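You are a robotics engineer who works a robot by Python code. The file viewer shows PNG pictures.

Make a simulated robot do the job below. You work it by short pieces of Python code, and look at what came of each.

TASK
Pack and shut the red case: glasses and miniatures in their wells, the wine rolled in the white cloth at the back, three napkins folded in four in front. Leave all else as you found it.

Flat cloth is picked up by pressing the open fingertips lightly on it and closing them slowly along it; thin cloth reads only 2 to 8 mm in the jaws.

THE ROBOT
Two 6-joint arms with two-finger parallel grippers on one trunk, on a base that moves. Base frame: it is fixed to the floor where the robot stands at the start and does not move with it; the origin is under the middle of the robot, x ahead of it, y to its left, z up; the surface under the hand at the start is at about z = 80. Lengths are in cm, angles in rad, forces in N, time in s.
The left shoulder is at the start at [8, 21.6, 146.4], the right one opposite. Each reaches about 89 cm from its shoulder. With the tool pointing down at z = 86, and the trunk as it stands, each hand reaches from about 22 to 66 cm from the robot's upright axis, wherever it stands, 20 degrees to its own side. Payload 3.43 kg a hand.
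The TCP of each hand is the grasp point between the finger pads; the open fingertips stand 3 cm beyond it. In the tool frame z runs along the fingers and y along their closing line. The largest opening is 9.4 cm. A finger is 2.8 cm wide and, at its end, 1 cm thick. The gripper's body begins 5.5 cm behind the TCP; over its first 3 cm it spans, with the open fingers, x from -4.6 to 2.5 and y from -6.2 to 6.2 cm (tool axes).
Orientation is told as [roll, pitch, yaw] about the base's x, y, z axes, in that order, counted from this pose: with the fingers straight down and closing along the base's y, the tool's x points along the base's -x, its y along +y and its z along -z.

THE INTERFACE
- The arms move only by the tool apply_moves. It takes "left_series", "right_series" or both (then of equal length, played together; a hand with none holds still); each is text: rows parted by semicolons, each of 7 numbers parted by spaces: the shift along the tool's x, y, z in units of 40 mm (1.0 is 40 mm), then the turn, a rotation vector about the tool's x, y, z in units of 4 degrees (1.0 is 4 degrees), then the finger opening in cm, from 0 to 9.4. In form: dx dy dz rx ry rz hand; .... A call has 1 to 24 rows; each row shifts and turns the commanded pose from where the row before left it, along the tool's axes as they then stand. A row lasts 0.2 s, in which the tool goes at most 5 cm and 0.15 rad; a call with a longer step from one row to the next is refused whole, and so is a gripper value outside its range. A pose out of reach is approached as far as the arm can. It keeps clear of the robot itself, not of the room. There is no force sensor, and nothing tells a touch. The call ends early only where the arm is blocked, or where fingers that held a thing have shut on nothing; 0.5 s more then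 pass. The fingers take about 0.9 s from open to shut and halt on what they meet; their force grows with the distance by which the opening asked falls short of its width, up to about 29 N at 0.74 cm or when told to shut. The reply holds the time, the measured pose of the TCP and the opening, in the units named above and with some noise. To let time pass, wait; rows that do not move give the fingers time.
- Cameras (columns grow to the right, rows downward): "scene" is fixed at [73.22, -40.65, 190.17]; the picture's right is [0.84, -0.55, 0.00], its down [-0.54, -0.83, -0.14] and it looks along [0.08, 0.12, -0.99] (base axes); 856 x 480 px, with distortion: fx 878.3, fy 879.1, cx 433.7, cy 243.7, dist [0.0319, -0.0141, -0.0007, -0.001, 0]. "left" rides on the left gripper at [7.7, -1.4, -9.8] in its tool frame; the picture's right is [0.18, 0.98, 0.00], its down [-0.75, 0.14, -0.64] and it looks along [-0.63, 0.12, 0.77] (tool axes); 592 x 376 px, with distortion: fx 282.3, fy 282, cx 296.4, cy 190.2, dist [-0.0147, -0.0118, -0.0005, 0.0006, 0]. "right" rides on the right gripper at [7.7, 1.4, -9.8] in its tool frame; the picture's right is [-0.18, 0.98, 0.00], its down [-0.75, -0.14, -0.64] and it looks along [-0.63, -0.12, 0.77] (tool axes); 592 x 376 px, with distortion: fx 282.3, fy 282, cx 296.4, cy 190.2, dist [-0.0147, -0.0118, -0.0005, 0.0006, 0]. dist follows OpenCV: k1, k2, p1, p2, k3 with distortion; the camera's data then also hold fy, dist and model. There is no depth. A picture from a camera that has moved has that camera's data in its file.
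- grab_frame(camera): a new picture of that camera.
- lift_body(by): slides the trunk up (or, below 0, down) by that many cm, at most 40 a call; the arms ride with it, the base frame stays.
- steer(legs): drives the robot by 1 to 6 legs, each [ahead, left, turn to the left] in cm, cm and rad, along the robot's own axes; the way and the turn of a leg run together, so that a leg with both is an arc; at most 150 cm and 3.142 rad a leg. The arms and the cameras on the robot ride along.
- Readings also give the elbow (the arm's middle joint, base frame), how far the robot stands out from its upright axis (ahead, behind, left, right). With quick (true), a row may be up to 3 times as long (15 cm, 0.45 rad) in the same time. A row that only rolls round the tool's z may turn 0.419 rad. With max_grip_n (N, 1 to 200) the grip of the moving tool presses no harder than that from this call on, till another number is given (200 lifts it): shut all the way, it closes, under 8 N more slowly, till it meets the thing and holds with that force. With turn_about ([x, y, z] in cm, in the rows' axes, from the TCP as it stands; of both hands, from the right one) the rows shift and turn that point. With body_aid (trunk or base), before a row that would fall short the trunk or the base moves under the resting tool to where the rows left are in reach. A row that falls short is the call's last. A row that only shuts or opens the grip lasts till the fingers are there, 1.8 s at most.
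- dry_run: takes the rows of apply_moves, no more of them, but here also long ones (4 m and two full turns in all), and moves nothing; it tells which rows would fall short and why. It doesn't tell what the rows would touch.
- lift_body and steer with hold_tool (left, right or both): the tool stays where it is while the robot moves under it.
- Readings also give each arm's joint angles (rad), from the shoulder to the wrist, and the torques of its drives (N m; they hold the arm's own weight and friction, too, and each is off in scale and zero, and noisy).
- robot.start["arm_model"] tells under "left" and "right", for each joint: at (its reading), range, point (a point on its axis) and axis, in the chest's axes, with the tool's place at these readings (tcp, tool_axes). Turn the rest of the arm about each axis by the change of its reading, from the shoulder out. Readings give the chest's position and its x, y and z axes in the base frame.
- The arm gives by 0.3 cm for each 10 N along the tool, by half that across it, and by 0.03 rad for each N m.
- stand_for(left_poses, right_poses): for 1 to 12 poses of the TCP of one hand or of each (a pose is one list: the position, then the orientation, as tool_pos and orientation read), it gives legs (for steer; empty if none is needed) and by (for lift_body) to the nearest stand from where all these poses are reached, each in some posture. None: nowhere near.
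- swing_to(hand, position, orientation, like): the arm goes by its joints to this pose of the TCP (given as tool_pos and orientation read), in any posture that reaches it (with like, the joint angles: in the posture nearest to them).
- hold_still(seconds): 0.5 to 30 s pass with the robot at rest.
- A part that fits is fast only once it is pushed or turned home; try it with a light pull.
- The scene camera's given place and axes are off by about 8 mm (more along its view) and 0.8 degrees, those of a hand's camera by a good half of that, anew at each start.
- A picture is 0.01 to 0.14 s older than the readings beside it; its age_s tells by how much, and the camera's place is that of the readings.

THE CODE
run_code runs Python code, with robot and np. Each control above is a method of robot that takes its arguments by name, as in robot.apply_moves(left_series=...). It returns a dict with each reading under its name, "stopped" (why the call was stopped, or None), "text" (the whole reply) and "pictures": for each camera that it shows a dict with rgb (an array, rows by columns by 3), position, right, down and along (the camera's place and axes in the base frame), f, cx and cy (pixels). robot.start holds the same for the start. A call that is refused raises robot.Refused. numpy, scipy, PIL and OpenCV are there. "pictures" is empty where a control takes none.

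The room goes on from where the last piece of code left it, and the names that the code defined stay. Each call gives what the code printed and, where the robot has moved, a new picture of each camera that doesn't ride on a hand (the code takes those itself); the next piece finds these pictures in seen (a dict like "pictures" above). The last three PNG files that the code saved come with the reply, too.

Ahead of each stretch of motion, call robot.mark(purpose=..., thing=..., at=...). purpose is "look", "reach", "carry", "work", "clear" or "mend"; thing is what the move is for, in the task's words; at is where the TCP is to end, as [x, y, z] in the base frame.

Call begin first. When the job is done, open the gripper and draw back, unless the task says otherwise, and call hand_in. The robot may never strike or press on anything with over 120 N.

Request:
begin()

```text
The code runs in /workdir/runs/start0.
clock: 0.0
left_tool_pos: [63.52, -6.09, 117.29]
left_orientation: [0.0, 0.0, 0.0]
left_grip_width: 9.4
left_joint angles: [-0.463, 0.944, 0.0, 1.051, 0.0, -1.995, 0.463]
left_joint torques: [2.61, 24.09, 1.04, 5.94, 0.44, 0.05, 0.32]
left_elbow: [36.2, 7.5, 128.1]
right_tool_pos: [38.93, -44.0, 99.98]
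right_orientation: [-0.002, 0.0, 0.002]
right_grip_width: 9.4
right_joint angles: [0.627, 0.112, 0.0, 1.885, -0.002, -1.997, -0.628]
right_joint torques: [-0.92, 11.6, -0.43, 6.62, 0.18, -0.15, 0.08]
right_elbow: [14.2, -26.1, 110.8]
trunk travel left (down, up): [-79.5, 4.5]
robot x, y, heading: [-0.09, -0.2, 0.001]
stands out: [69.0, 33.0, 31.0, 50.0]
chest position: [0.03, -0.02, 146.35]
chest axes: [[1.0, 0.0, -0.0003], [0.0, 1.0, 0.0001], [0.0003, -0.0001, 1.0]]
at 0 s; pictures: scene
```

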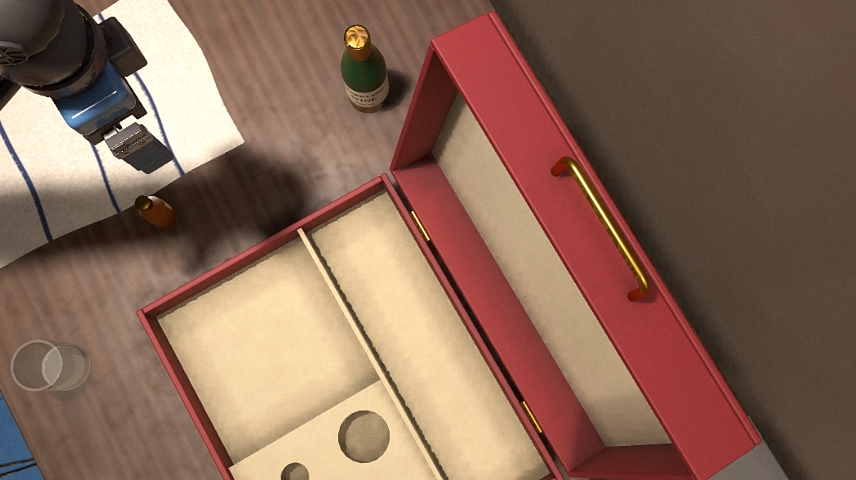

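```python
from PIL import Image
import cv2, json
print(robot.start.keys())
print(robot.start['arm_model'])
def save(name, rgb, s=1):
    im=Image.fromarray(rgb)
    if s!=1: im=im.resize((int(im.width*s),int(im.height*s)),Image.LANCZOS)
    im.save(name)
L=robot.grab_frame(camera='left'); R=robot.grab_frame(camera='right')
print(L.keys()); print(L['text'])
for k,v in L['pictures']['left'].items():
    if k!='rgb': print(k,v)
save('l.png',L['pictures']['left']['rgb'],2); save('r.png',R['pictures']['right']['rgb'],2)
save('s.png',robot.start['pictures']['scene']['rgb'],2)
for k,v in robot.start['pictures']['scene'].items():
    if k!='rgb': print(k,v)
```

```text
dict_keys(['stopped', 'text', 'clock', 'left_tool_pos', 'left_orientation', 'left_grip_width', 'left_joint angles', 'left_joint torques', 'left_elbow', 'right_tool_pos', 'right_orientation', 'right_grip_width', 'right_joint angles', 'right_joint torques', 'right_elbow', 'trunk travel left (down, up)', 'robot x, y, heading', 'stands out', 'chest position', 'chest axes', 'pictures', 'arm_model'])
{'left': {'at': [-0.46216, 0.94422, 0.0, 1.05139, -0.00017, -1.99526, 0.46234], 'range': [[-1.8675, 1.8675], [-1.15192, 2.16421], [0.0, 0.0], [0.03491, 2.56563], [-2.86234, 2.86234], [-2.00713, 2.00713], [-3.00197, 3.00197]], 'point': [[7.96, 21.58, 10.21], [7.96, 21.58, 0.02], [15.85, 17.65, -6.35], [36.19, 7.52, -18.23], [45.84, 2.71, -17.41], [63.45, -6.06, -8.5], [63.45, -6.07, -15.5]], 'axis': [[-0.0003, 0.0001, 1.0], [-0.446, -0.8951, 0.0], [0.0, 0.0, 0.0], [-0.446, -0.8951, 0.0], [-0.8154, 0.4063, -0.4124], [-0.4459, -0.8951, -0.0001], [-0.0006, 0.0001, 1.0]], 'slides': [False, False, False, False, False, False, False], 'tcp': [63.46, -6.07, -29.0], 'tool_axes': [[-1.0, -0.0001, -0.0006], [-0.0001, 1.0, -0.0001], [0.0006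, -0.0001, -1.0]]}, 'right': {'at': [0.62692, 0.1117, 0.0, 1.88513, -0.0014, -1.99596, -0.62919], 'range': [[-1.8675, 1.8675], [-1.15192, 2.16421], [0.0, 0.0], [0.03491, 2.56563], [-2.86234, 2.86234], [-2.00713, 2.00713], [-3.00197, 3.00197]], 'point': [[7.96, -21.55, 10.21], [7.96, -21.55, 0.03], [8.95, -22.26, -10.78], [14.22, -26.08, -35.58], [22.95, -32.4, -34.75], [38.87, -43.94, -25.82], [38.88, -43.95, -32.82]], 'axis': [[0.0003, -0.0001, -1.0], [-0.5867, -0.8098, -0.0001], [0.0, 0.0, 0.0], [-0.5867, -0.8098, -0.0001], [0.7373, -0.5342, 0.4135], [-0.5871, -0.8095, 0.0012], [0.0002, -0.0017, -1.0]], 'slides': [False, False, False, False, False, False, False], 'tcp': [38.88, -43.97, -46.32], 'tool_axes': [[-1.0, -0.0016, -0.0002], [-0.0016, 1.0, -0.0017], [0.0002, -0.0017, -1.0]]}}
dict_keys(['stopped', 'text', 'taken', 'pictures'])
taken
position [ 55.81  -7.57 127.01]
right [-0.1832  0.9831 -0.0019]
down [0.7539 0.1418 0.6415]
along [ 0.6309  0.1161 -0.7671]
f 282.3
cx 296.4
cy 190.2
fy 282.0
dist [-0.0147 -0.0118 -0.0005  0.0006  0.    ]
model radial
age_s 0.127
position [ 73.22 -40.65 190.17]
right [ 0.8354 -0.5496  0.    ]
down [-0.5443 -0.8274 -0.1384]
along [ 0.0761  0.1156 -0.9904]
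f 878.3
cx 433.7
cy 243.7
fy 879.1
dist [ 0.0319 -0.0141 -0.0007 -0.001   0.    ]
model radial
age_s 0.127
at 0 s; pictures: l.png, r.png, s.png
```

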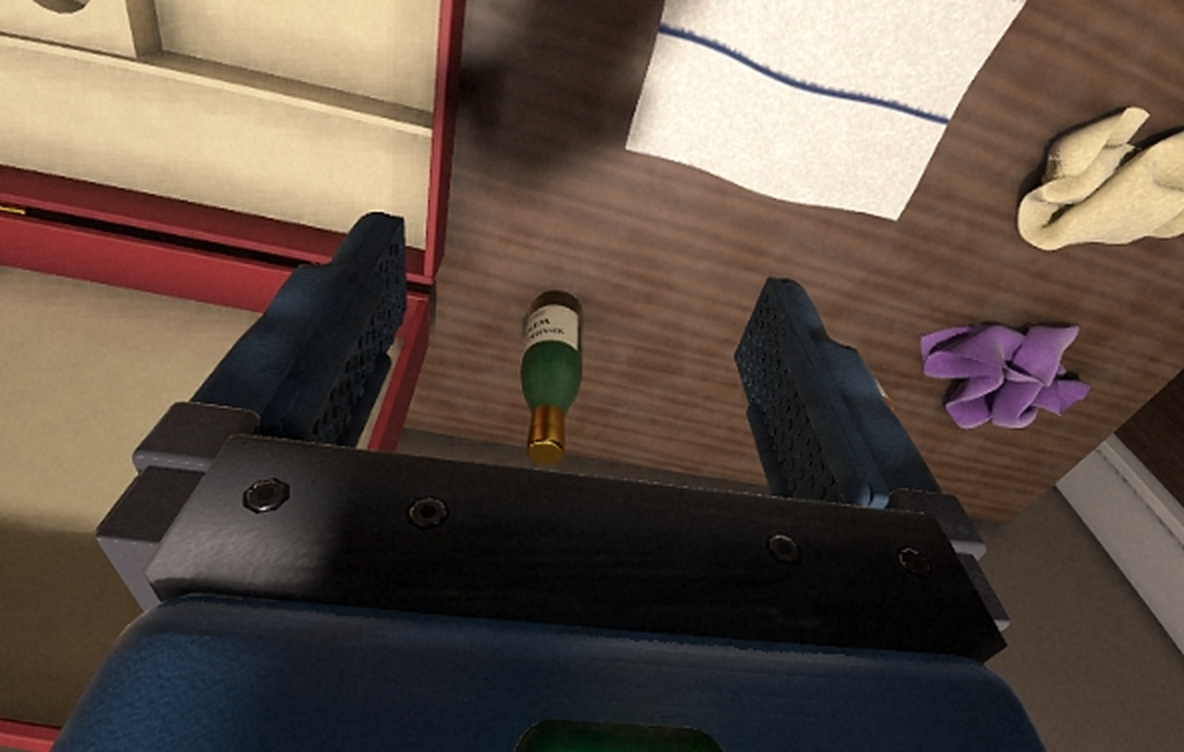

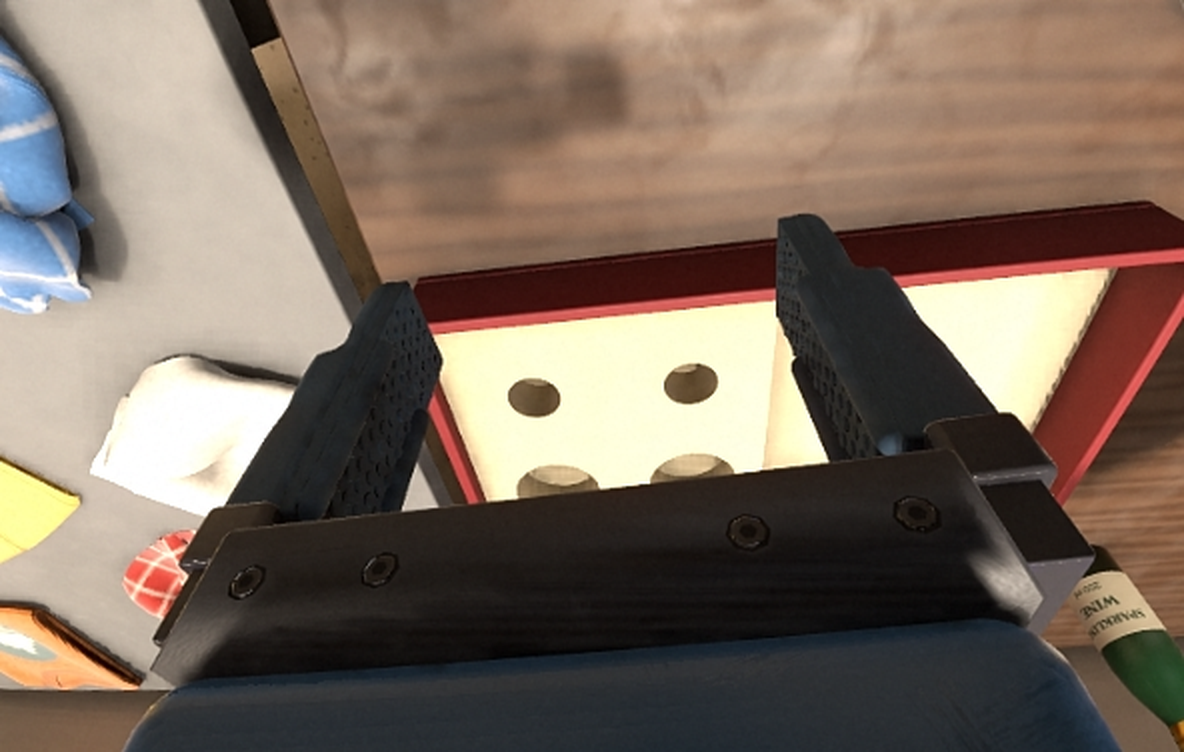

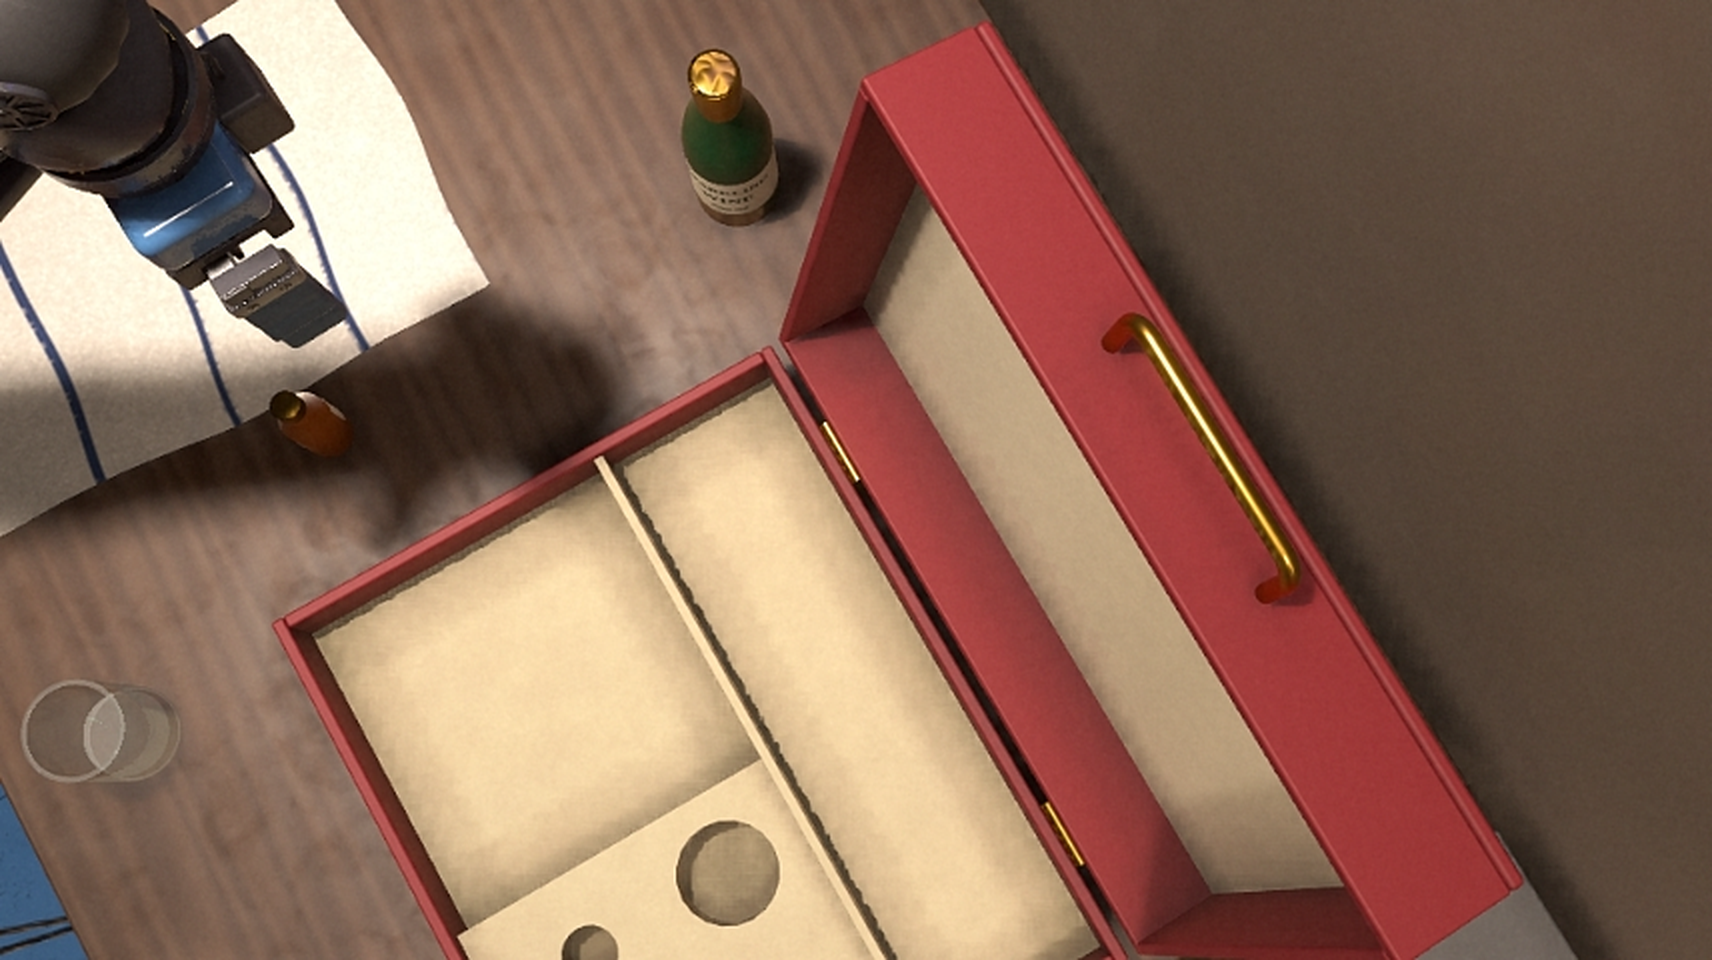

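```python
from scipy.spatial.transform import Rotation as Rot
from PIL import ImageDraw
def KD(p):
    return np.array([[p['f'],0,p['cx']],[0,p.get('fy',p['f']),p['cy']],[0,0,1.]]), np.array(p['dist'],float)
def camR(p): return np.array([p['right'],p['down'],p['along']],float)
def ray(p,u,v):
    K,D=KD(p); n=cv2.undistortPoints(np.array([[[u,v]]],float),K,D)[0,0]
    d=camR(p).T@np.array([n[0],n[1],1]); return np.array(p['position'],float), d/np.linalg.norm(d)
def onz(p,u,v,z):
    o,d=ray(p,u,v); return o+d*(z-o[2])/d[2]
def proj(p,P):
    P=np.atleast_2d(np.array(P,float)); c=(P-np.array(p['position']))@camR(p).T
    K,D=KD(p); z=np.maximum(c[:,2],1e-3); x=c[:,0]/z; y=c[:,1]/z; r2=x*x+y*y
    k1,k2,p1,p2,k3=D; rad=1+k1*r2+k2*r2*r2
    xd=x*rad+2*p1*x*y+p2*(r2+2*x*x); yd=y*rad+p1*(r2+2*y*y)+2*p2*x*y
    uv=np.stack([K[0,0]*xd+K[0,2],K[1,1]*yd+K[1,2]],1); uv[(c[:,2]<=0)|(r2>2.5)]=-1e4
    return uv
def tri(*obs):
    A=np.zeros((3,3));b=np.zeros(3); rs=[ray(*o) for o in obs]
    for o,d in rs:
        M=np.eye(3)-np.outer(d,d);A+=M;b+=M@o
    X=np.linalg.solve(A,b); return X,[round(float(np.linalg.norm(np.cross(X-o,d))),2) for o,d in rs]
def ortho(p,z,xr,yr,s=8,grid=10,name=None):
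    xs=np.arange(xr[1],xr[0],-1/s); ys=np.arange(yr[1],yr[0],-1/s)
    X,Y=np.meshgrid(xs,ys,indexing='ij')
    uv=proj(p,np.stack([X.ravel(),Y.ravel(),np.full(X.size,z)],1)).astype(np.float32)
    im=cv2.remap(p['rgb'],uv[:,0].reshape(X.shape),uv[:,1].reshape(X.shape),cv2.INTER_CUBIC)
    I=Image.fromarray(im)
    if grid:
        d=ImageDraw.Draw(I,'RGBA')
        for x in range(int(np.ceil(xr[0]/grid))*grid,int(xr[1])+1,grid):
            r=(xr[1]-x)*s; d.line([(0,r),(I.width,r)],fill=(0,255,255,70)); d.text((2,r),str(x),fill=(0,255,255,255))
        for y in range(int(np.ceil(yr[0]/grid))*grid,int(yr[1])+1,grid):
            c=(yr[1]-y)*s; d.line([(c,0),(c,I.height)],fill=(0,255,255,70)); d.text((c+2,2),str(y),fill=(0,255,255,255))
    if name: I.save(name)
    return I
S0=robot.start['pictures']['scene']; L0=L['pictures']['left']; R0=R['pictures']['right']
ortho(S0,80,(20,110),(-80,30),10,name='a.png')
ortho(L0,80,(20,110),(-60,80),9,name='b.png')
ortho(R0,80,(10,110),(-130,10),9,name='c.png')
# wine top
print(tri((S0,357,37),(L0,273,226)))
print('case back-left top',tri((S0,386,175),(L0,217,141)))
print('cloth corner',tri((S0,244,142),(L0,313,74.5)))
print('front-left',tri((S0,137,313),(R0,591,114)))
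```

```text
(array([85.90869893, -5.95365599, 98.82764199]), [0.6, 0.6])
case back-left top (array([ 81.70040521, -17.23233668,  84.59954953]), [0.95, 0.95])
cloth corner (array([69.05859685, -3.12549766, 81.32347781]), [0.81, 0.81])
front-left (array([ 47.44131497, -16.19037406,  84.68340492]), [0.43, 0.43])
at 0 s; pictures: a.png, b.png, c.png
```

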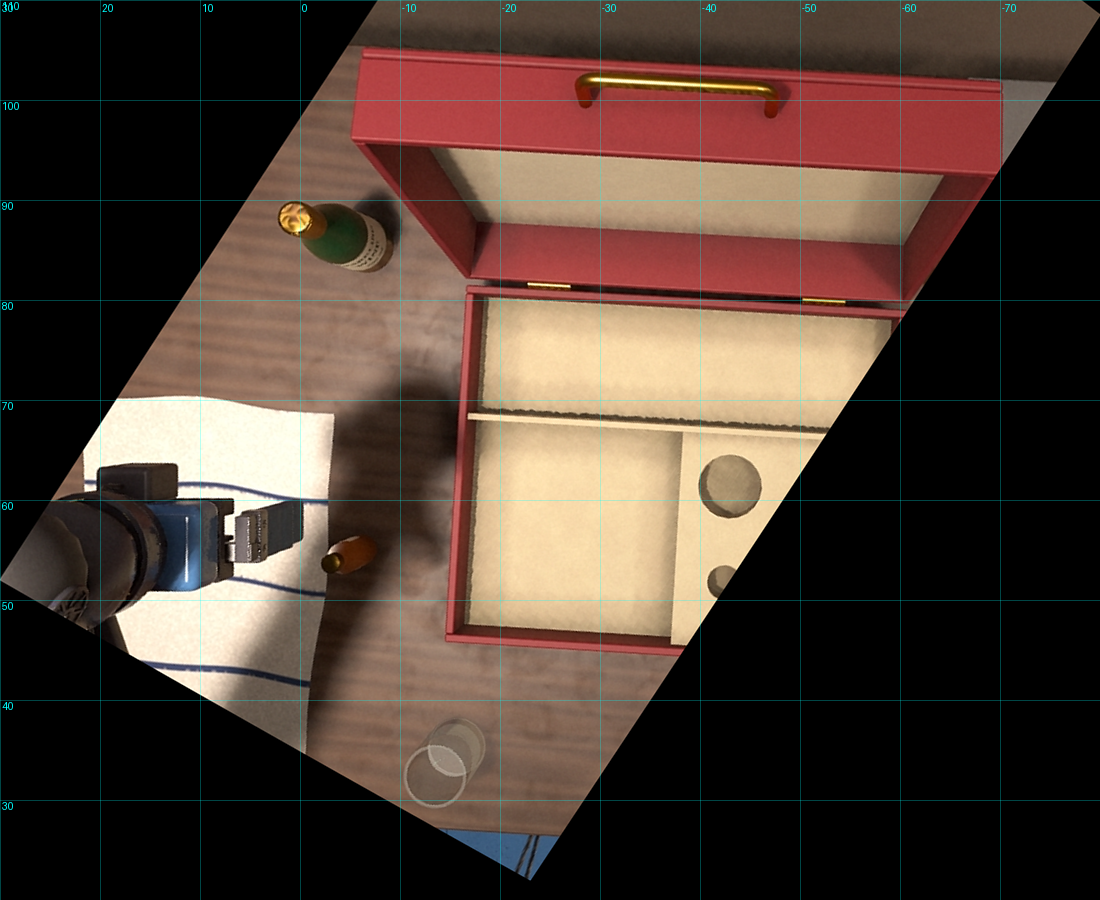

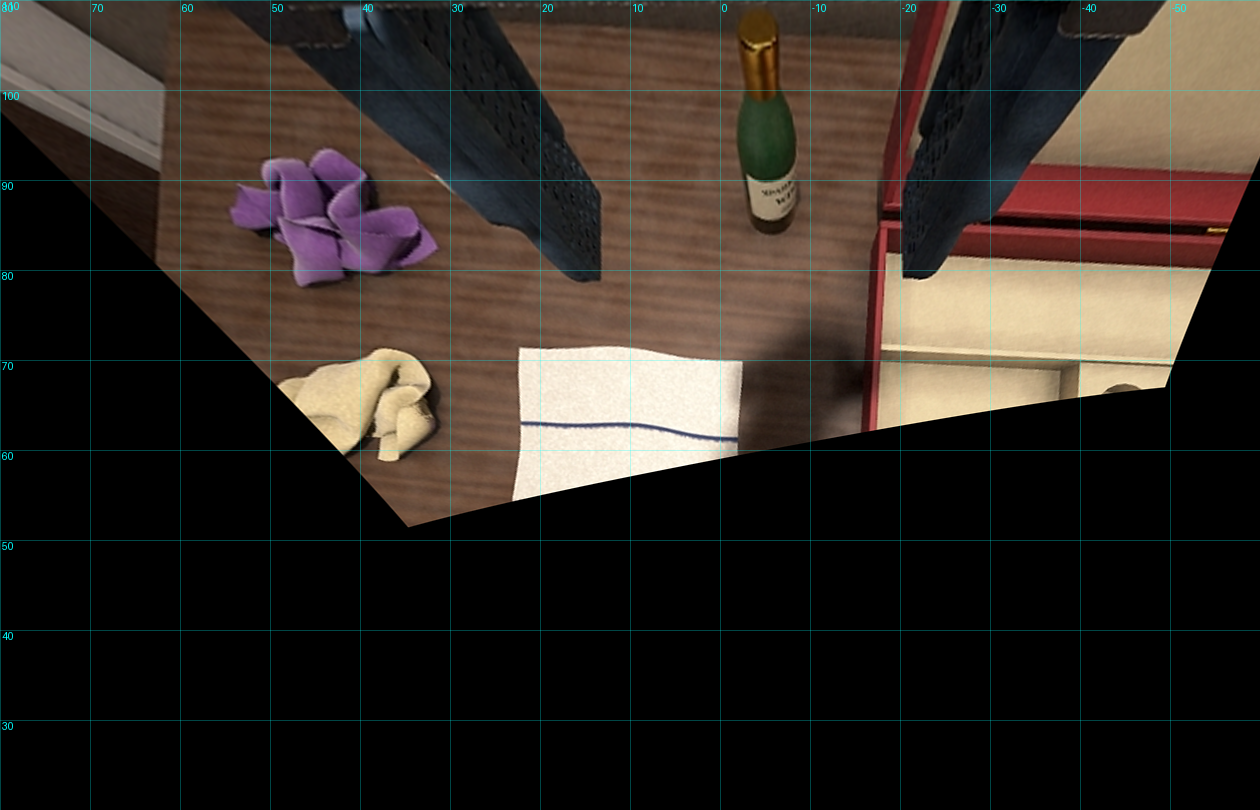

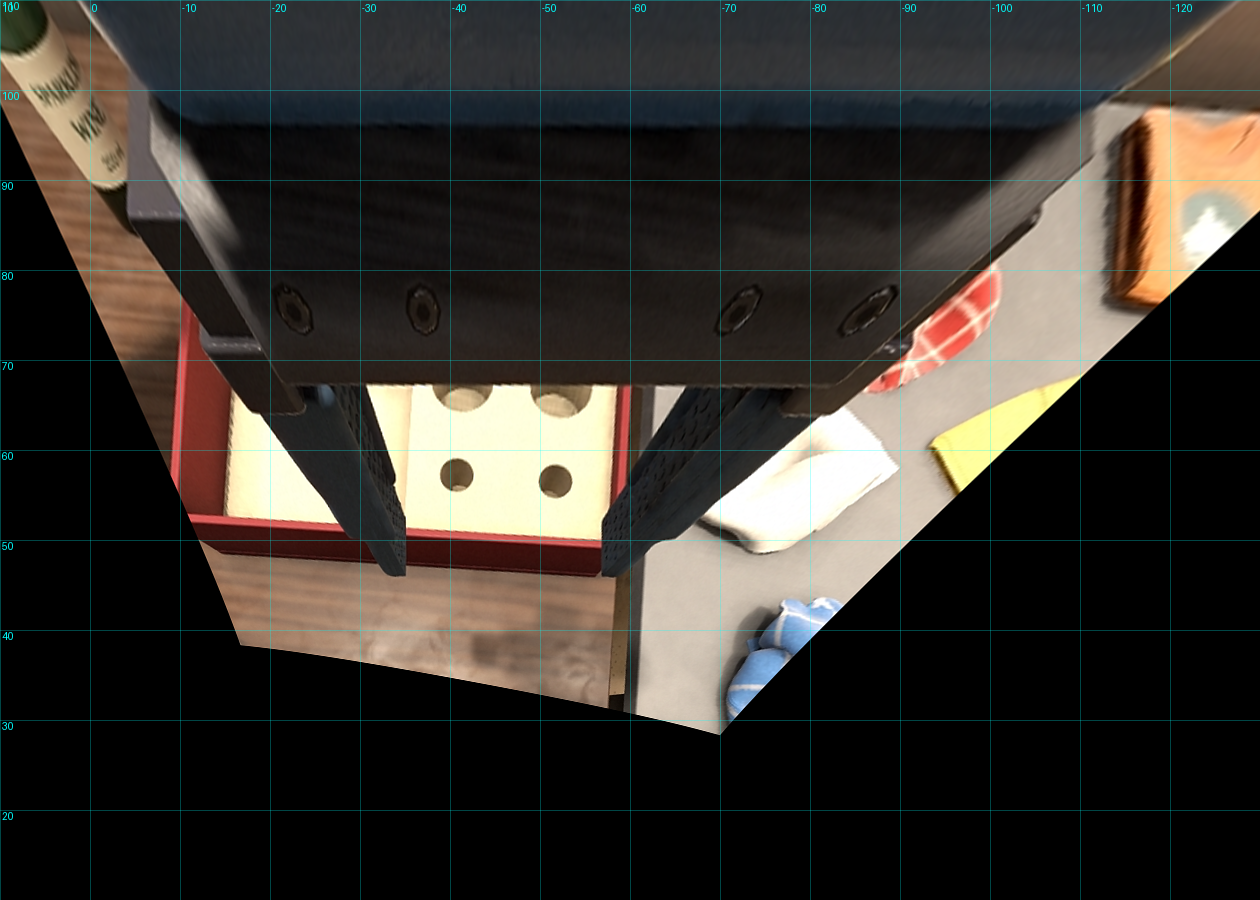

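```python
from scipy.optimize import least_squares
from scipy.spatial.transform import Slerp
R00=np.diag([-1.,1,-1])
def RPY(r=0,p=0,y=0): return Rot.from_euler('xyz',[r,p,y]).as_matrix()@R00
def toRPY(Rm): return Rot.from_matrix(Rm@R00.T).as_euler('xyz')
D=np.deg2rad
AM=robot.start['arm_model']
ST={'last':robot.start}
def fk(h,q,allp=False):
    m=AM[h]; Rm=np.eye(3); t=np.zeros(3); pts=[]
    for i in range(7):
        pts.append(Rm@np.array(m['point'][i])+t)
        a=np.array(m['axis'][i]); 
        if np.linalg.norm(a)<.5: continue
        a=a/np.linalg.norm(a); p=np.array(m['point'][i]); r=Rot.from_rotvec(a*(q[i]-m['at'][i])).as_matrix()
        t=t+Rm@(p-r@p); Rm=Rm@r
    P=Rm@np.array(m['tcp'])+t; A=Rm@np.array(m['tool_axes']).T
    return (P,A,pts) if allp else (P,A)
def chest():
    r=ST['last']; return np.array(r['chest position']),np.array(r['chest axes']).T
def ik(h,P,A,q0=None,ch=None):
    c,C=chest() if ch is None else ch
    P=C.T@(np.array(P,float)-c); A=C.T@A
    if q0 is None: q0=ST['last'][h+'_joint angles']
    idx=[0,1,3,4,5,6]; rg=np.array(AM[h]['range'])[idx]
    def f(x):
        q=np.zeros(7); q[idx]=x; p,a=fk(h,q)
        return np.r_[p-P,20*Rot.from_matrix(a@A.T).as_rotvec()]
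    s=least_squares(f,np.clip(np.array(q0)[idx],rg[:,0]+1e-3,rg[:,1]-1e-3),bounds=(rg[:,0],rg[:,1]),max_nfev=60)
    q=np.zeros(7); q[idx]=s.x
    return q,float(np.linalg.norm(s.fun))
CMD={h:[np.array(robot.start[h+'_tool_pos'],float),RPY(*robot.start[h+'_orientation']),9.4] for h in('left','right')}
def meas(h):
    r=ST['last']; return np.array(r[h+'_tool_pos'],float),RPY(*r[h+'_orientation']),r[h+'_grip_width']
def sync(h):
    p,a,g=meas(h); CMD[h][0]=p; CMD[h][1]=a
def dense(h,wps,v=4.0,w=0.13,rnd=0.0,ease=True):
    """waypoints (P,A,grip) -> list of poses, one per row"""
    P0,A0,g0=CMD[h]; K=[(P0,A0,g0)]
    for wp in wps:
        P,A,g=(list(wp)+[None,None])[:3]
        K.append((K[-1][0] if P is None else np.array(P,float),K[-1][1] if A is None else A,K[-1][2] if g is None else g))
    T=[0]
    for a,b in zip(K[:-1],K[1:]):
        T.append(T[-1]+max(np.linalg.norm(b[0]-a[0])/v,np.linalg.norm(Rot.from_matrix(a[1].T@b[1]).as_rotvec())/w,1e-3))
    return K,np.array(T),rnd,ease
def sample(dn,n):
    K,T,rnd,ease=dn; Ps=np.array([k[0] for k in K]); sl=Slerp(T,Rot.from_matrix([k[1] for k in K])); gs=[k[2] for k in K]
    wts=np.ones(n)
    if ease and n>=4: wts[0]=.55; wts[-1]=.45
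    ts=np.cumsum(wts)/wts.sum()*T[-1]; out=[]
    for t in ts:
        t=min(t,T[-1]); r=min(rnd,t,T[-1]-t); tt=np.linspace(t-r,t+r,9)
        P=np.array([np.interp(tt,T,Ps[:,i]).mean() for i in range(3)])
        out.append((P,sl(t).as_matrix(),float(np.interp(t,T,gs))))
    return out
def nrows(dn):
    n=int(np.ceil(dn[1][-1]-1e-6)); 
    return max(1,n+1 if (dn[3] and n>=3) else n)
def rows(h,poses,start=None):
    P,A,_=CMD[h] if start is None else start; out=[]
    for p,a,g in poses:
        d=A.T@(p-P)/4; r=np.rad2deg(Rot.from_matrix(A.T@a).as_rotvec())/4
        out.append(' '.join('%.4f'%x for x in np.r_[d,r])+' %.2f'%np.clip(g,0,9.4)); P,A=p,a
    return out
def check(h,poses,ch=None,q=None,verbose=True):
    bad=[]; qs=[]
    for i,(p,a,g) in enumerate(poses):
        q,e=ik(h,p,a,q,ch); qs.append(q)
        if e>0.15: bad.append((i,round(e,1),np.round(q,2).tolist()))
    if verbose and bad: print(h,'unreach',len(bad),bad[0],bad[-1])
    return bad,qs
def show():
    r=ST['last']
    for h in('left','right'):
        p,a,g=meas(h); print(h,p,np.round(np.rad2deg(r[h+'_orientation']),1),'g',g,'err',np.round(p-CMD[h][0],2),round(float(np.linalg.norm(Rot.from_matrix(a@CMD[h][1].T).as_rotvec())),3),'q',r[h+'_joint angles'])
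    print('t',r['clock'],'base',r['robot x, y, heading'],'chest',r['chest position'],'stopped',r['stopped'])
def play(PL=None,PR=None,quiet=False,**kw):
    n=len(PL or PR); k=int(np.ceil(n/24)); cuts=np.linspace(0,n,k+1).astype(int)
    for a,b in zip(cuts[:-1],cuts[1:]):
        args={}
        for h,PP in(('left',PL),('right',PR)):
            if PP: args[h+'_series']='; '.join(rows(h,PP[a:b]))
        r=robot.apply_moves(**args,**kw); ST['last']=r
        for h,PP in(('left',PL),('right',PR)):
            if PP: CMD[h]=list(PP[b-1])
        if r['stopped']:
            print('STOPPED',r['stopped']); print(r['text']); show(); raise RuntimeError('stopped')
    if not quiet: show()
    return r
def plan(left=None,right=None,v=4.0,w=0.13,rnd=1.0,ease=True,n=None):
    dl=dense('left',left,v,w,rnd,ease) if left else None; dr=dense('right',right,v,w,rnd,ease) if right else None
    n=n or max(nrows(d) for d in(dl,dr) if d)
    return (sample(dl,n) if dl else None),(sample(dr,n) if dr else None)
def go(left=None,right=None,v=4.0,w=0.13,rnd=1.0,ease=True,n=None,test=False,force=False,**kw):
    PL,PR=plan(left,right,v,w,rnd,ease,n); bad=False
    for h,PP in(('left',PL),('right',PR)):
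        if PP:
            b,qs=check(h,PP); bad|=bool(b)
            if test: print(h,len(PP),'rows; end q',np.round(qs[-1],2),'max dq',np.round(np.abs(np.diff(np.array([ST['last'][h+'_joint angles']]+qs),axis=0)).max(0),2))
    if test: return
    if bad and not force: raise RuntimeError('unreachable')
    return play(PL,PR,**kw)
def grip(h,g,**kw):
    PP=[(CMD[h][0],CMD[h][1],g)]
    return play(PP if h=='left' else None,PP if h=='right' else None,**kw)
PIC={}
def snap(cam,name=None,s=2):
    p=robot.grab_frame(camera=cam)['pictures'][cam]
    if name:
        PIC[name]=p; save(name+'.png',p['rgb'],s)
    return p
go(left=[((45,12,118),RPY(0,0,D(90)))],right=[((42,-58,116),RPY(0,0,D(-90)))],test=True)
go(left=[((45,18,118),RPY(D(-15),D(-10),D(90)))],right=[((42,-62,118),RPY(D(15),D(-10),D(-90)))],test=True)
for P in[(45,15,112),(45,15,118),(40,20,112),(50,20,118)]:
    for A in[RPY(0,0,D(90)),Rot.from_euler('xy',[D(-20),D(-10)]).as_matrix()@RPY(0,0,D(90))]:
        q,e=ik('left',P,A); print(P,np.round(q,2),round(e,2))
```

```text
left unreach 14 (0, 0.5, [-0.46, 0.91, 0.0, 1.1, -0.0, -2.01, 0.52]) (13, 9.6, [-0.25, 0.1, 0.0, 2.31, 0.0, -2.01, 1.82])
left 14 rows; end q [-0.25  0.1   0.    2.31  0.   -2.01  1.82] max dq [0.02 0.08 0.   0.13 0.   0.01 0.11]
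right unreach 13 (1, 0.7, [0.66, 0.15, 0.0, 1.89, -0.0, -2.01, -0.47]) (13, 6.0, [0.82, 0.48, 0.0, 1.77, 0.0, -2.01, 0.75])
right 14 rows; end q [ 0.82  0.48  0.    1.77  0.   -2.01  0.75] max dq [0.02 0.04 0.   0.02 0.   0.01 0.11]
left unreach 14 (0, 0.5, [-0.45, 0.9, 0.0, 1.13, -0.0, -2.01, 0.52]) (13, 5.3, [-0.23, 0.07, 0.0, 2.41, -0.29, -2.01, 1.57])
left 14 rows; end q [-0.23  0.07  0.    2.41 -0.29 -2.01  1.57] max dq [0.03 0.09 0.   0.16 0.03 0.01 0.1 ]
right unreach 13 (1, 0.3, [0.68, 0.15, 0.0, 1.9, 0.03, -2.01, -0.49]) (13, 1.2, [0.91, 0.52, 0.0, 1.84, 0.12, -2.01, 0.71])
right 14 rows; end q [ 0.91  0.52  0.    1.84  0.12 -2.01  0.71] max dq [0.03 0.04 0.   0.02 0.02 0.01 0.11]
(45, 15, 112) [-0.18  0.07  0.    2.21  0.   -2.01  1.75] 6.46
(45, 15, 112) [ 0.02  0.07  0.    2.25  0.42 -2.01  1.77] 2.33
(45, 15, 118) [-0.18  0.08  0.    2.34  0.   -2.01  1.75] 9.62
(45, 15, 118) [ 0.03  0.09  0.    2.36  0.47 -2.01  1.84] 5.27
(40, 20, 112) [-0.05 -0.1   0.    2.39  0.   -2.01  1.62] 6.71
(40, 20, 112) [ 0.19 -0.09  0.    2.4   0.45 -2.01  1.63] 3.42
(50, 20, 118) [-0.04  0.22  0.    2.17  0.   -2.01  1.61] 9.03
(50, 20, 118) [ 0.16  0.23  0.    2.18  0.5  -2.01  1.72] 5.24
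at 0 s; pictures: none, as the robot has not moved
```

```python
def ORI(yaw=0,tilt=0,az=0):
    return Rot.from_euler('z',D(az)).as_matrix()@Rot.from_euler('y',-D(tilt)).as_matrix()@Rot.from_euler('z',D(yaw-az)).as_matrix()@R00
# reach map for tool down
for h in ['left']:
    for z in (83,90,95,100,105,110,115):
        ok=[r for r in range(10,75,2) if ik(h,(8+r,21.6,z),ORI(),q0=[0,.5,0,1.3,0,-1.8,0])[1]<.1]
        print(z,ok[0],ok[-1])
lw=[((56,14,122),ORI(85,24,-5))]; rw=[((52,-62,120),ORI(-85,22,-35))]
go(left=lw,right=rw,test=True)
robot.mark(purpose='look',thing='napkins, glasses and miniatures',at=[56,14,122])
go(left=lw,right=rw)
l=snap('left','L1'); r=snap('right','R1')
```

```text
83 10 52
90 10 58
95 10 60
100 10 62
105 50 64
110 56 66
115 62 66
left unreach 13 (0, 0.2, [-0.45, 0.91, 0.0, 1.12, 0.01, -2.01, 0.52]) (12, 2.6, [-0.17, 0.41, 0.0, 2.12, -0.04, -2.01, 1.63])
left 13 rows; end q [-0.17  0.41  0.    2.12 -0.04 -2.01  1.63] max dq [0.02 0.06 0.   0.12 0.02 0.01 0.1 ]
right unreach 5 (1, 0.2, [0.67, 0.18, 0.0, 1.88, 0.04, -2.01, -0.46]) (5, 0.3, [0.73, 0.37, 0.0, 1.82, 0.11, -2.01, -0.0])
right 13 rows; end q [ 0.76  0.69  0.    1.61  0.06 -1.91  0.75] max dq [0.02 0.05 0.   0.04 0.02 0.02 0.12]
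left unreach 13 (0, 0.2, [-0.45, 0.91, 0.0, 1.12, 0.01, -2.01, 0.52]) (12, 2.6, [-0.17, 0.41, 0.0, 2.12, -0.04, -2.01, 1.63])
right unreach 5 (1, 0.2, [0.67, 0.18, 0.0, 1.88, 0.04, -2.01, -0.46]) (5, 0.3, [0.73, 0.37, 0.0, 1.82, 0.11, -2.01, -0.0])
Traceback (most recent call last):
  File "code4", line 12, in <module>
    go(left=lw,right=rw)
    ~~^^^^^^^^^^^^^^^^^^
  File "code3", line 103, in go
    if bad and not force: raise RuntimeError('unreachable')
                          ^^^^^^^^^^^^^^^^^^^^^^^^^^^^^^^^^
RuntimeError: unreachable
at 0 s; pictures: none, as the robot has not moved
```

```python
lw=[((63,-2,118),ORI(15,14,-15)),((58,14,121),ORI(85,33,-5))]; rw=[((43,-48,103),ORI(-15,14,-35)),((52,-62,120),ORI(-85,24,-35))]
go(left=lw,right=rw,test=True)
robot.mark(purpose='look',thing='napkins, glasses and miniatures',at=[58,14,121])
go(left=lw,right=rw)
l=snap('left','L1'); r=snap('right','R1')
```

```text
left 14 rows; end q [-0.17  0.41  0.    2.11 -0.05 -1.94  1.62] max dq [0.02 0.07 0.   0.15 0.02 0.02 0.1 ]
right 14 rows; end q [ 0.76  0.67  0.    1.63  0.07 -1.89  0.75] max dq [0.02 0.05 0.   0.04 0.01 0.06 0.12]
left [ 58.    14.   120.97] [-33.3  -0.1  84.9] g 9.4 err [ 0.    0.   -0.03] 0.006 q [-0.168, 0.407, 0.0, 2.11, -0.047, -1.937, 1.62]
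right [ 51.99 -61.95 119.99] [ 18.4 -15.2 -87.4] g 9.4 err [-0.01  0.05 -0.01] 0.007 q [0.763, 0.672, 0.0, 1.634, 0.061, -1.894, 0.75]
t 3.3 base [-0.09, -0.2, 0.001] chest [0.02, -0.03, 146.35] stopped None
at 3 s; pictures: scene, L1.png, R1.png
```

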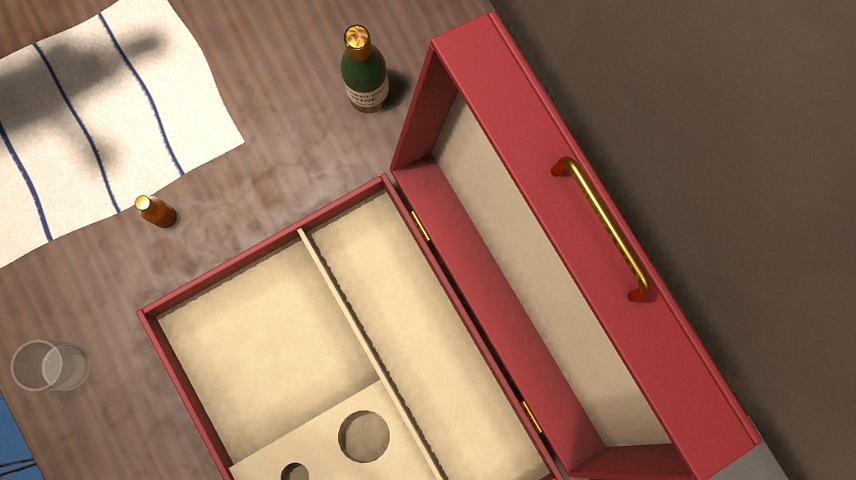

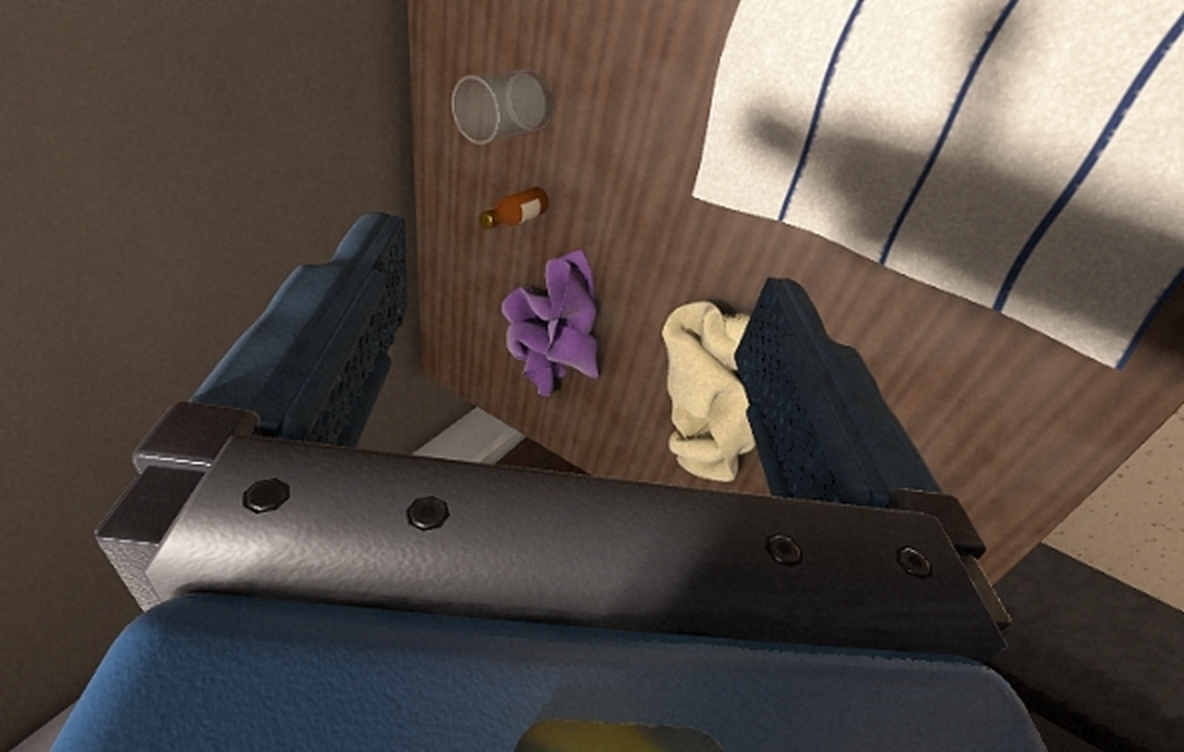

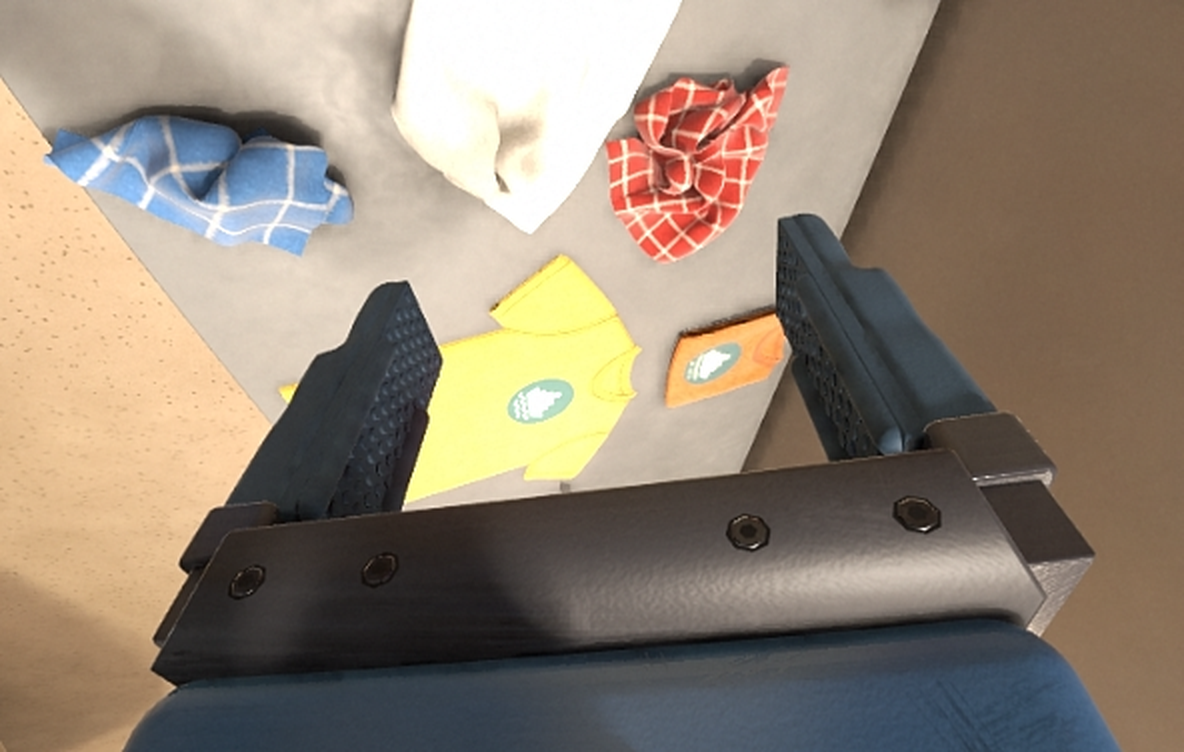

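```python
S1=seen['scene']
ortho(PIC['L1'],80.5,(20,110),(-10,75),13,name='a.png')
ortho(PIC['R1'],80.5,(15,110),(-150,-50),12,name='b.png')
def crop(p,box,s,name=None,gam=1):
    a=p['rgb'][box[1]:box[3],box[0]:box[2]]
    if gam!=1: a=(255*(a/255.)**gam).astype(np.uint8)
    I=Image.fromarray(a); I=I.resize((I.width*s,I.height*s),Image.BICUBIC)
    if name: I.save(name)
    return I
crop(PIC['R1'],(0,0,420,150),4,'c.png',gam=2.0)
```

```text
at 3 s; pictures: a.png, b.png, c.png
```

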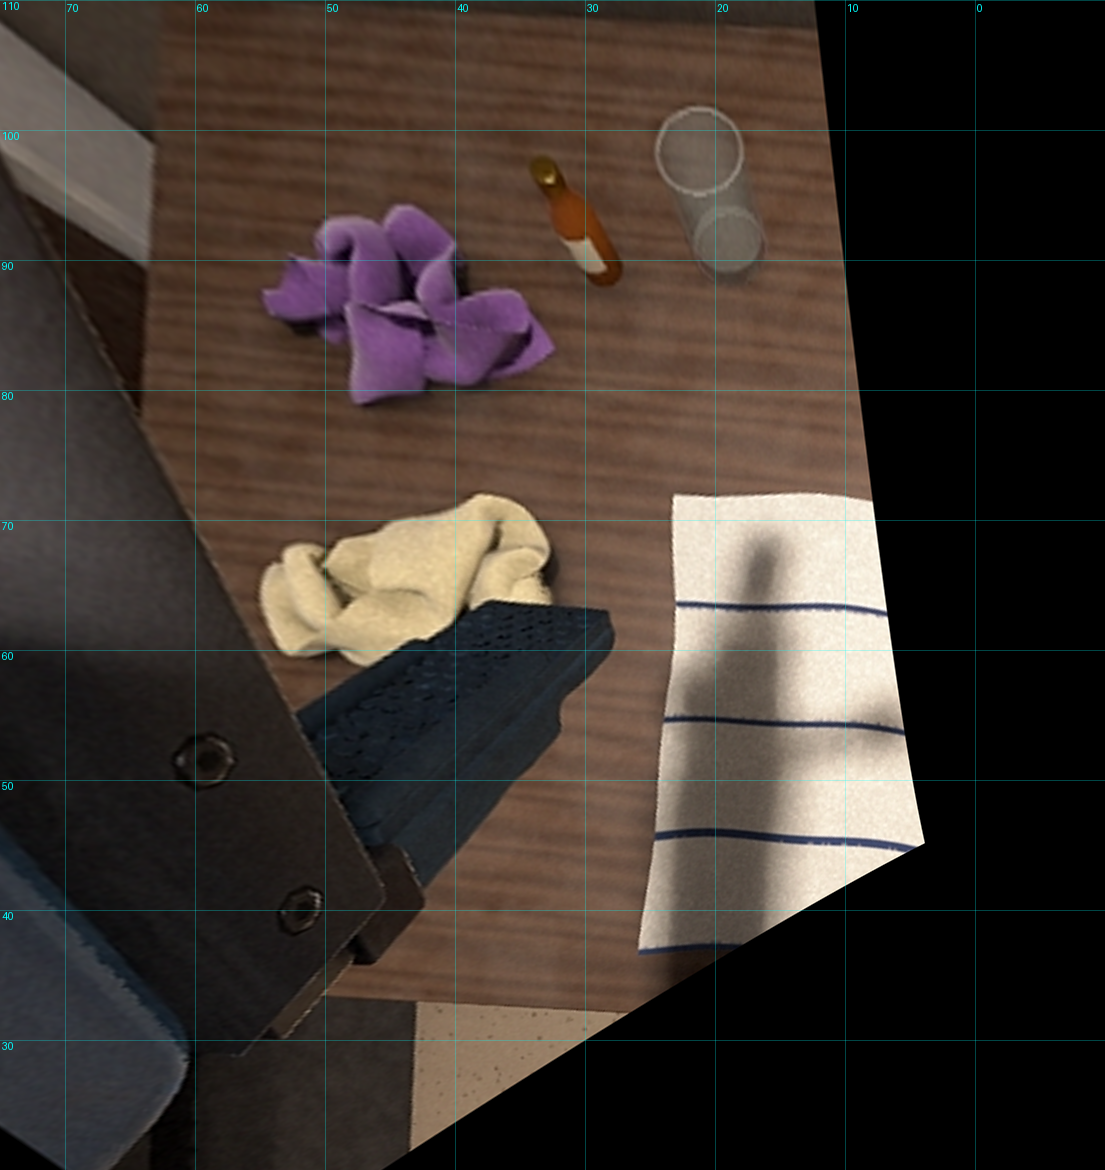

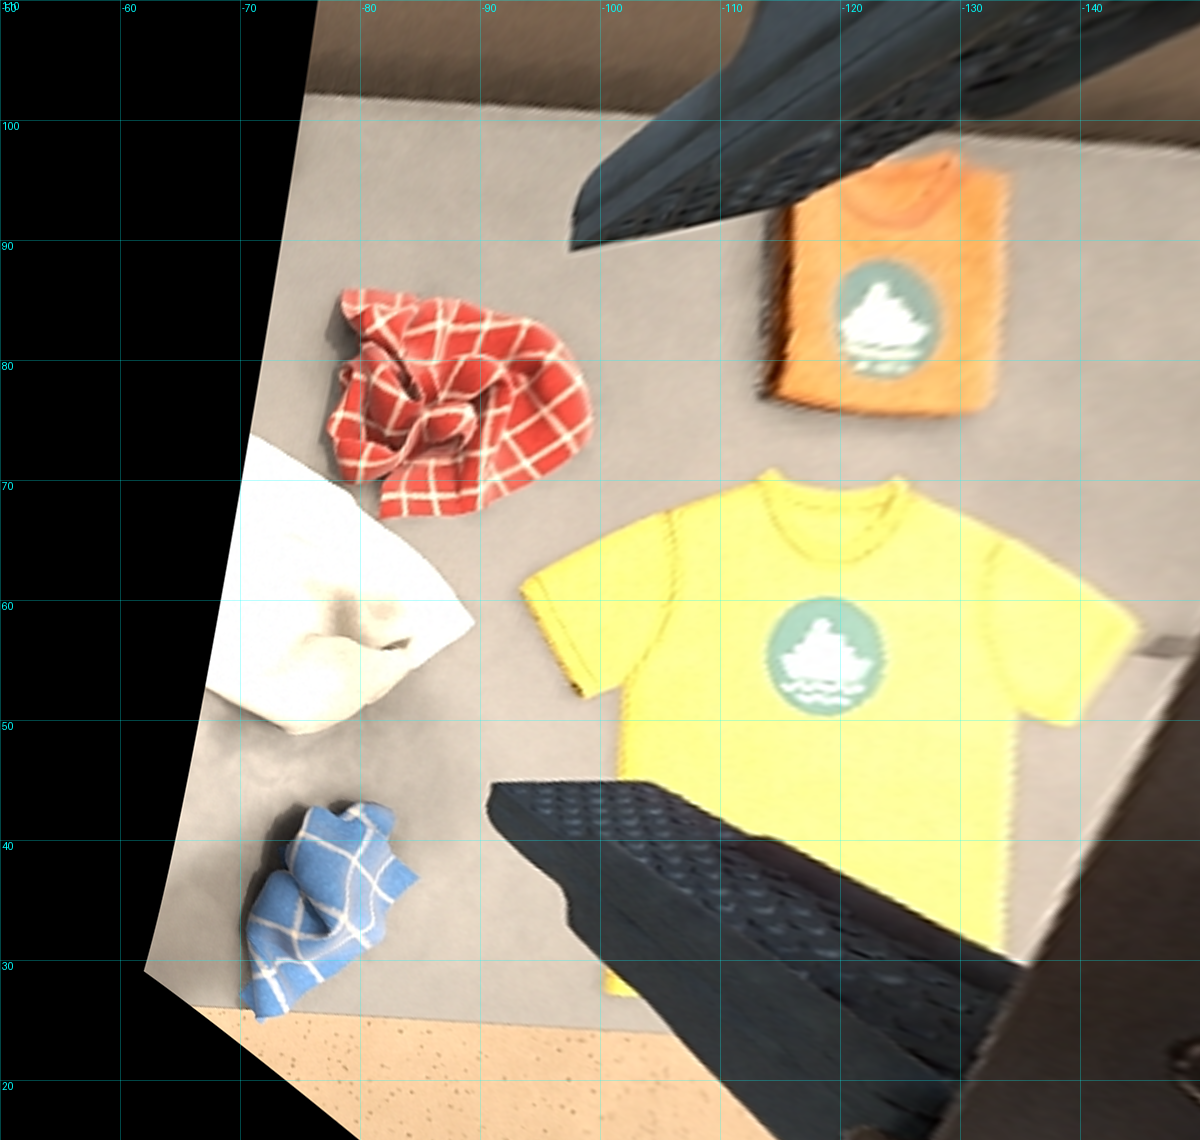

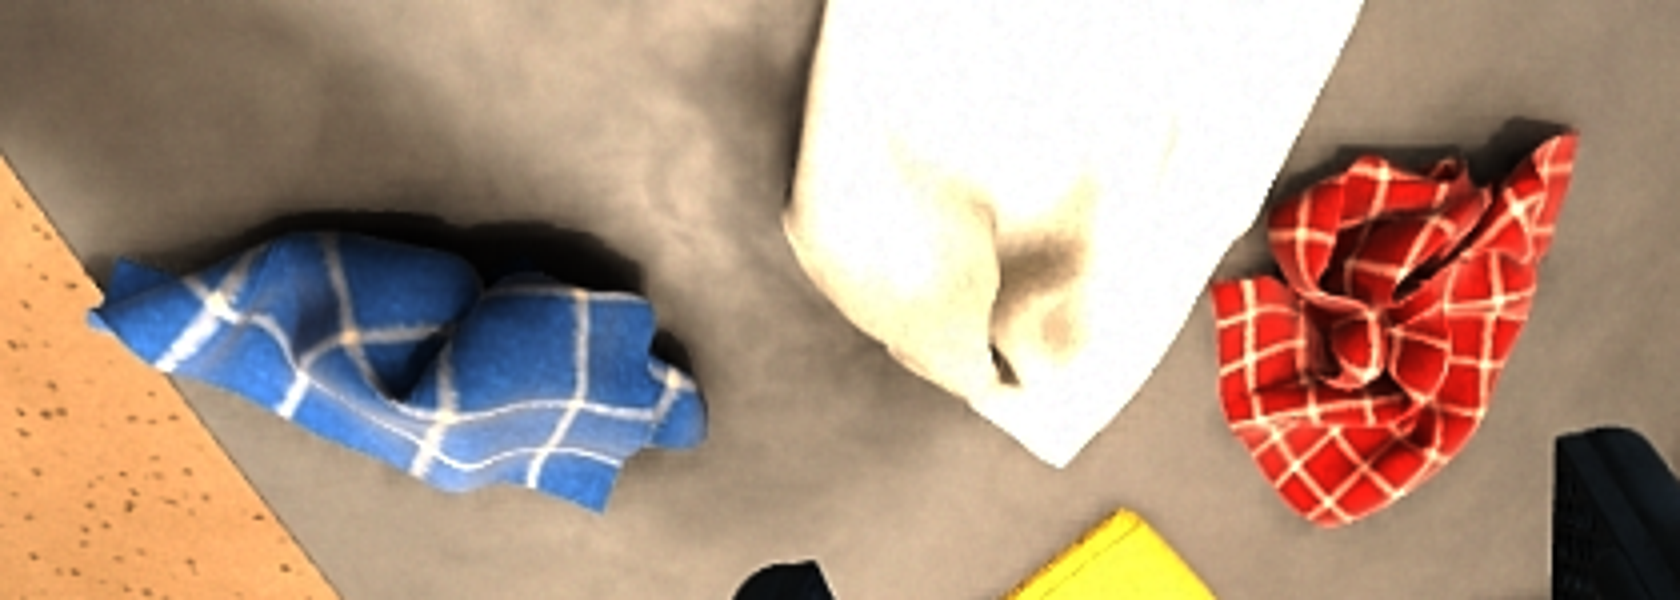

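```python
lw=[((50,36,122),ORI(110,52,70))]; rw=[((42,-68,122),ORI(-120,50,-90))]
go(left=lw,right=rw,test=True)
robot.mark(purpose='look',thing='napkins',at=[50,36,122])
go(left=lw,right=rw)
l=snap('left','L2'); r=snap('right','R2')
save('L2.png',l['rgb'][::-1,::-1].copy(),2); save('R2.png',r['rgb'][::-1,::-1].copy(),2)
```

```text
left 8 rows; end q [-0.02  0.28  0.    2.18 -0.9  -1.89  1.39] max dq [0.03 0.02 0.   0.03 0.13 0.05 0.05]
right 8 rows; end q [ 0.73  0.49  0.    1.84 -0.61 -1.64  1.09] max dq [0.01 0.03 0.   0.06 0.1  0.04 0.06]
left [ 49.94  36.07 121.96] [-39.4 -37.1 123.9] g 9.4 err [-0.06  0.07 -0.04] 0.004 q [-0.019, 0.274, 0.0, 2.176, -0.904, -1.892, 1.386]
right [ 42.01 -67.97 121.99] [  30.7  -41.8 -132. ] g 9.4 err [ 0.01  0.03 -0.01] 0.004 q [0.733, 0.487, 0.0, 1.841, -0.613, -1.641, 1.094]
t 5.4 base [-0.09, -0.2, 0.001] chest [0.03, -0.01, 146.35] stopped None
at 5 s; pictures: scene, L2.png, R2.png
```

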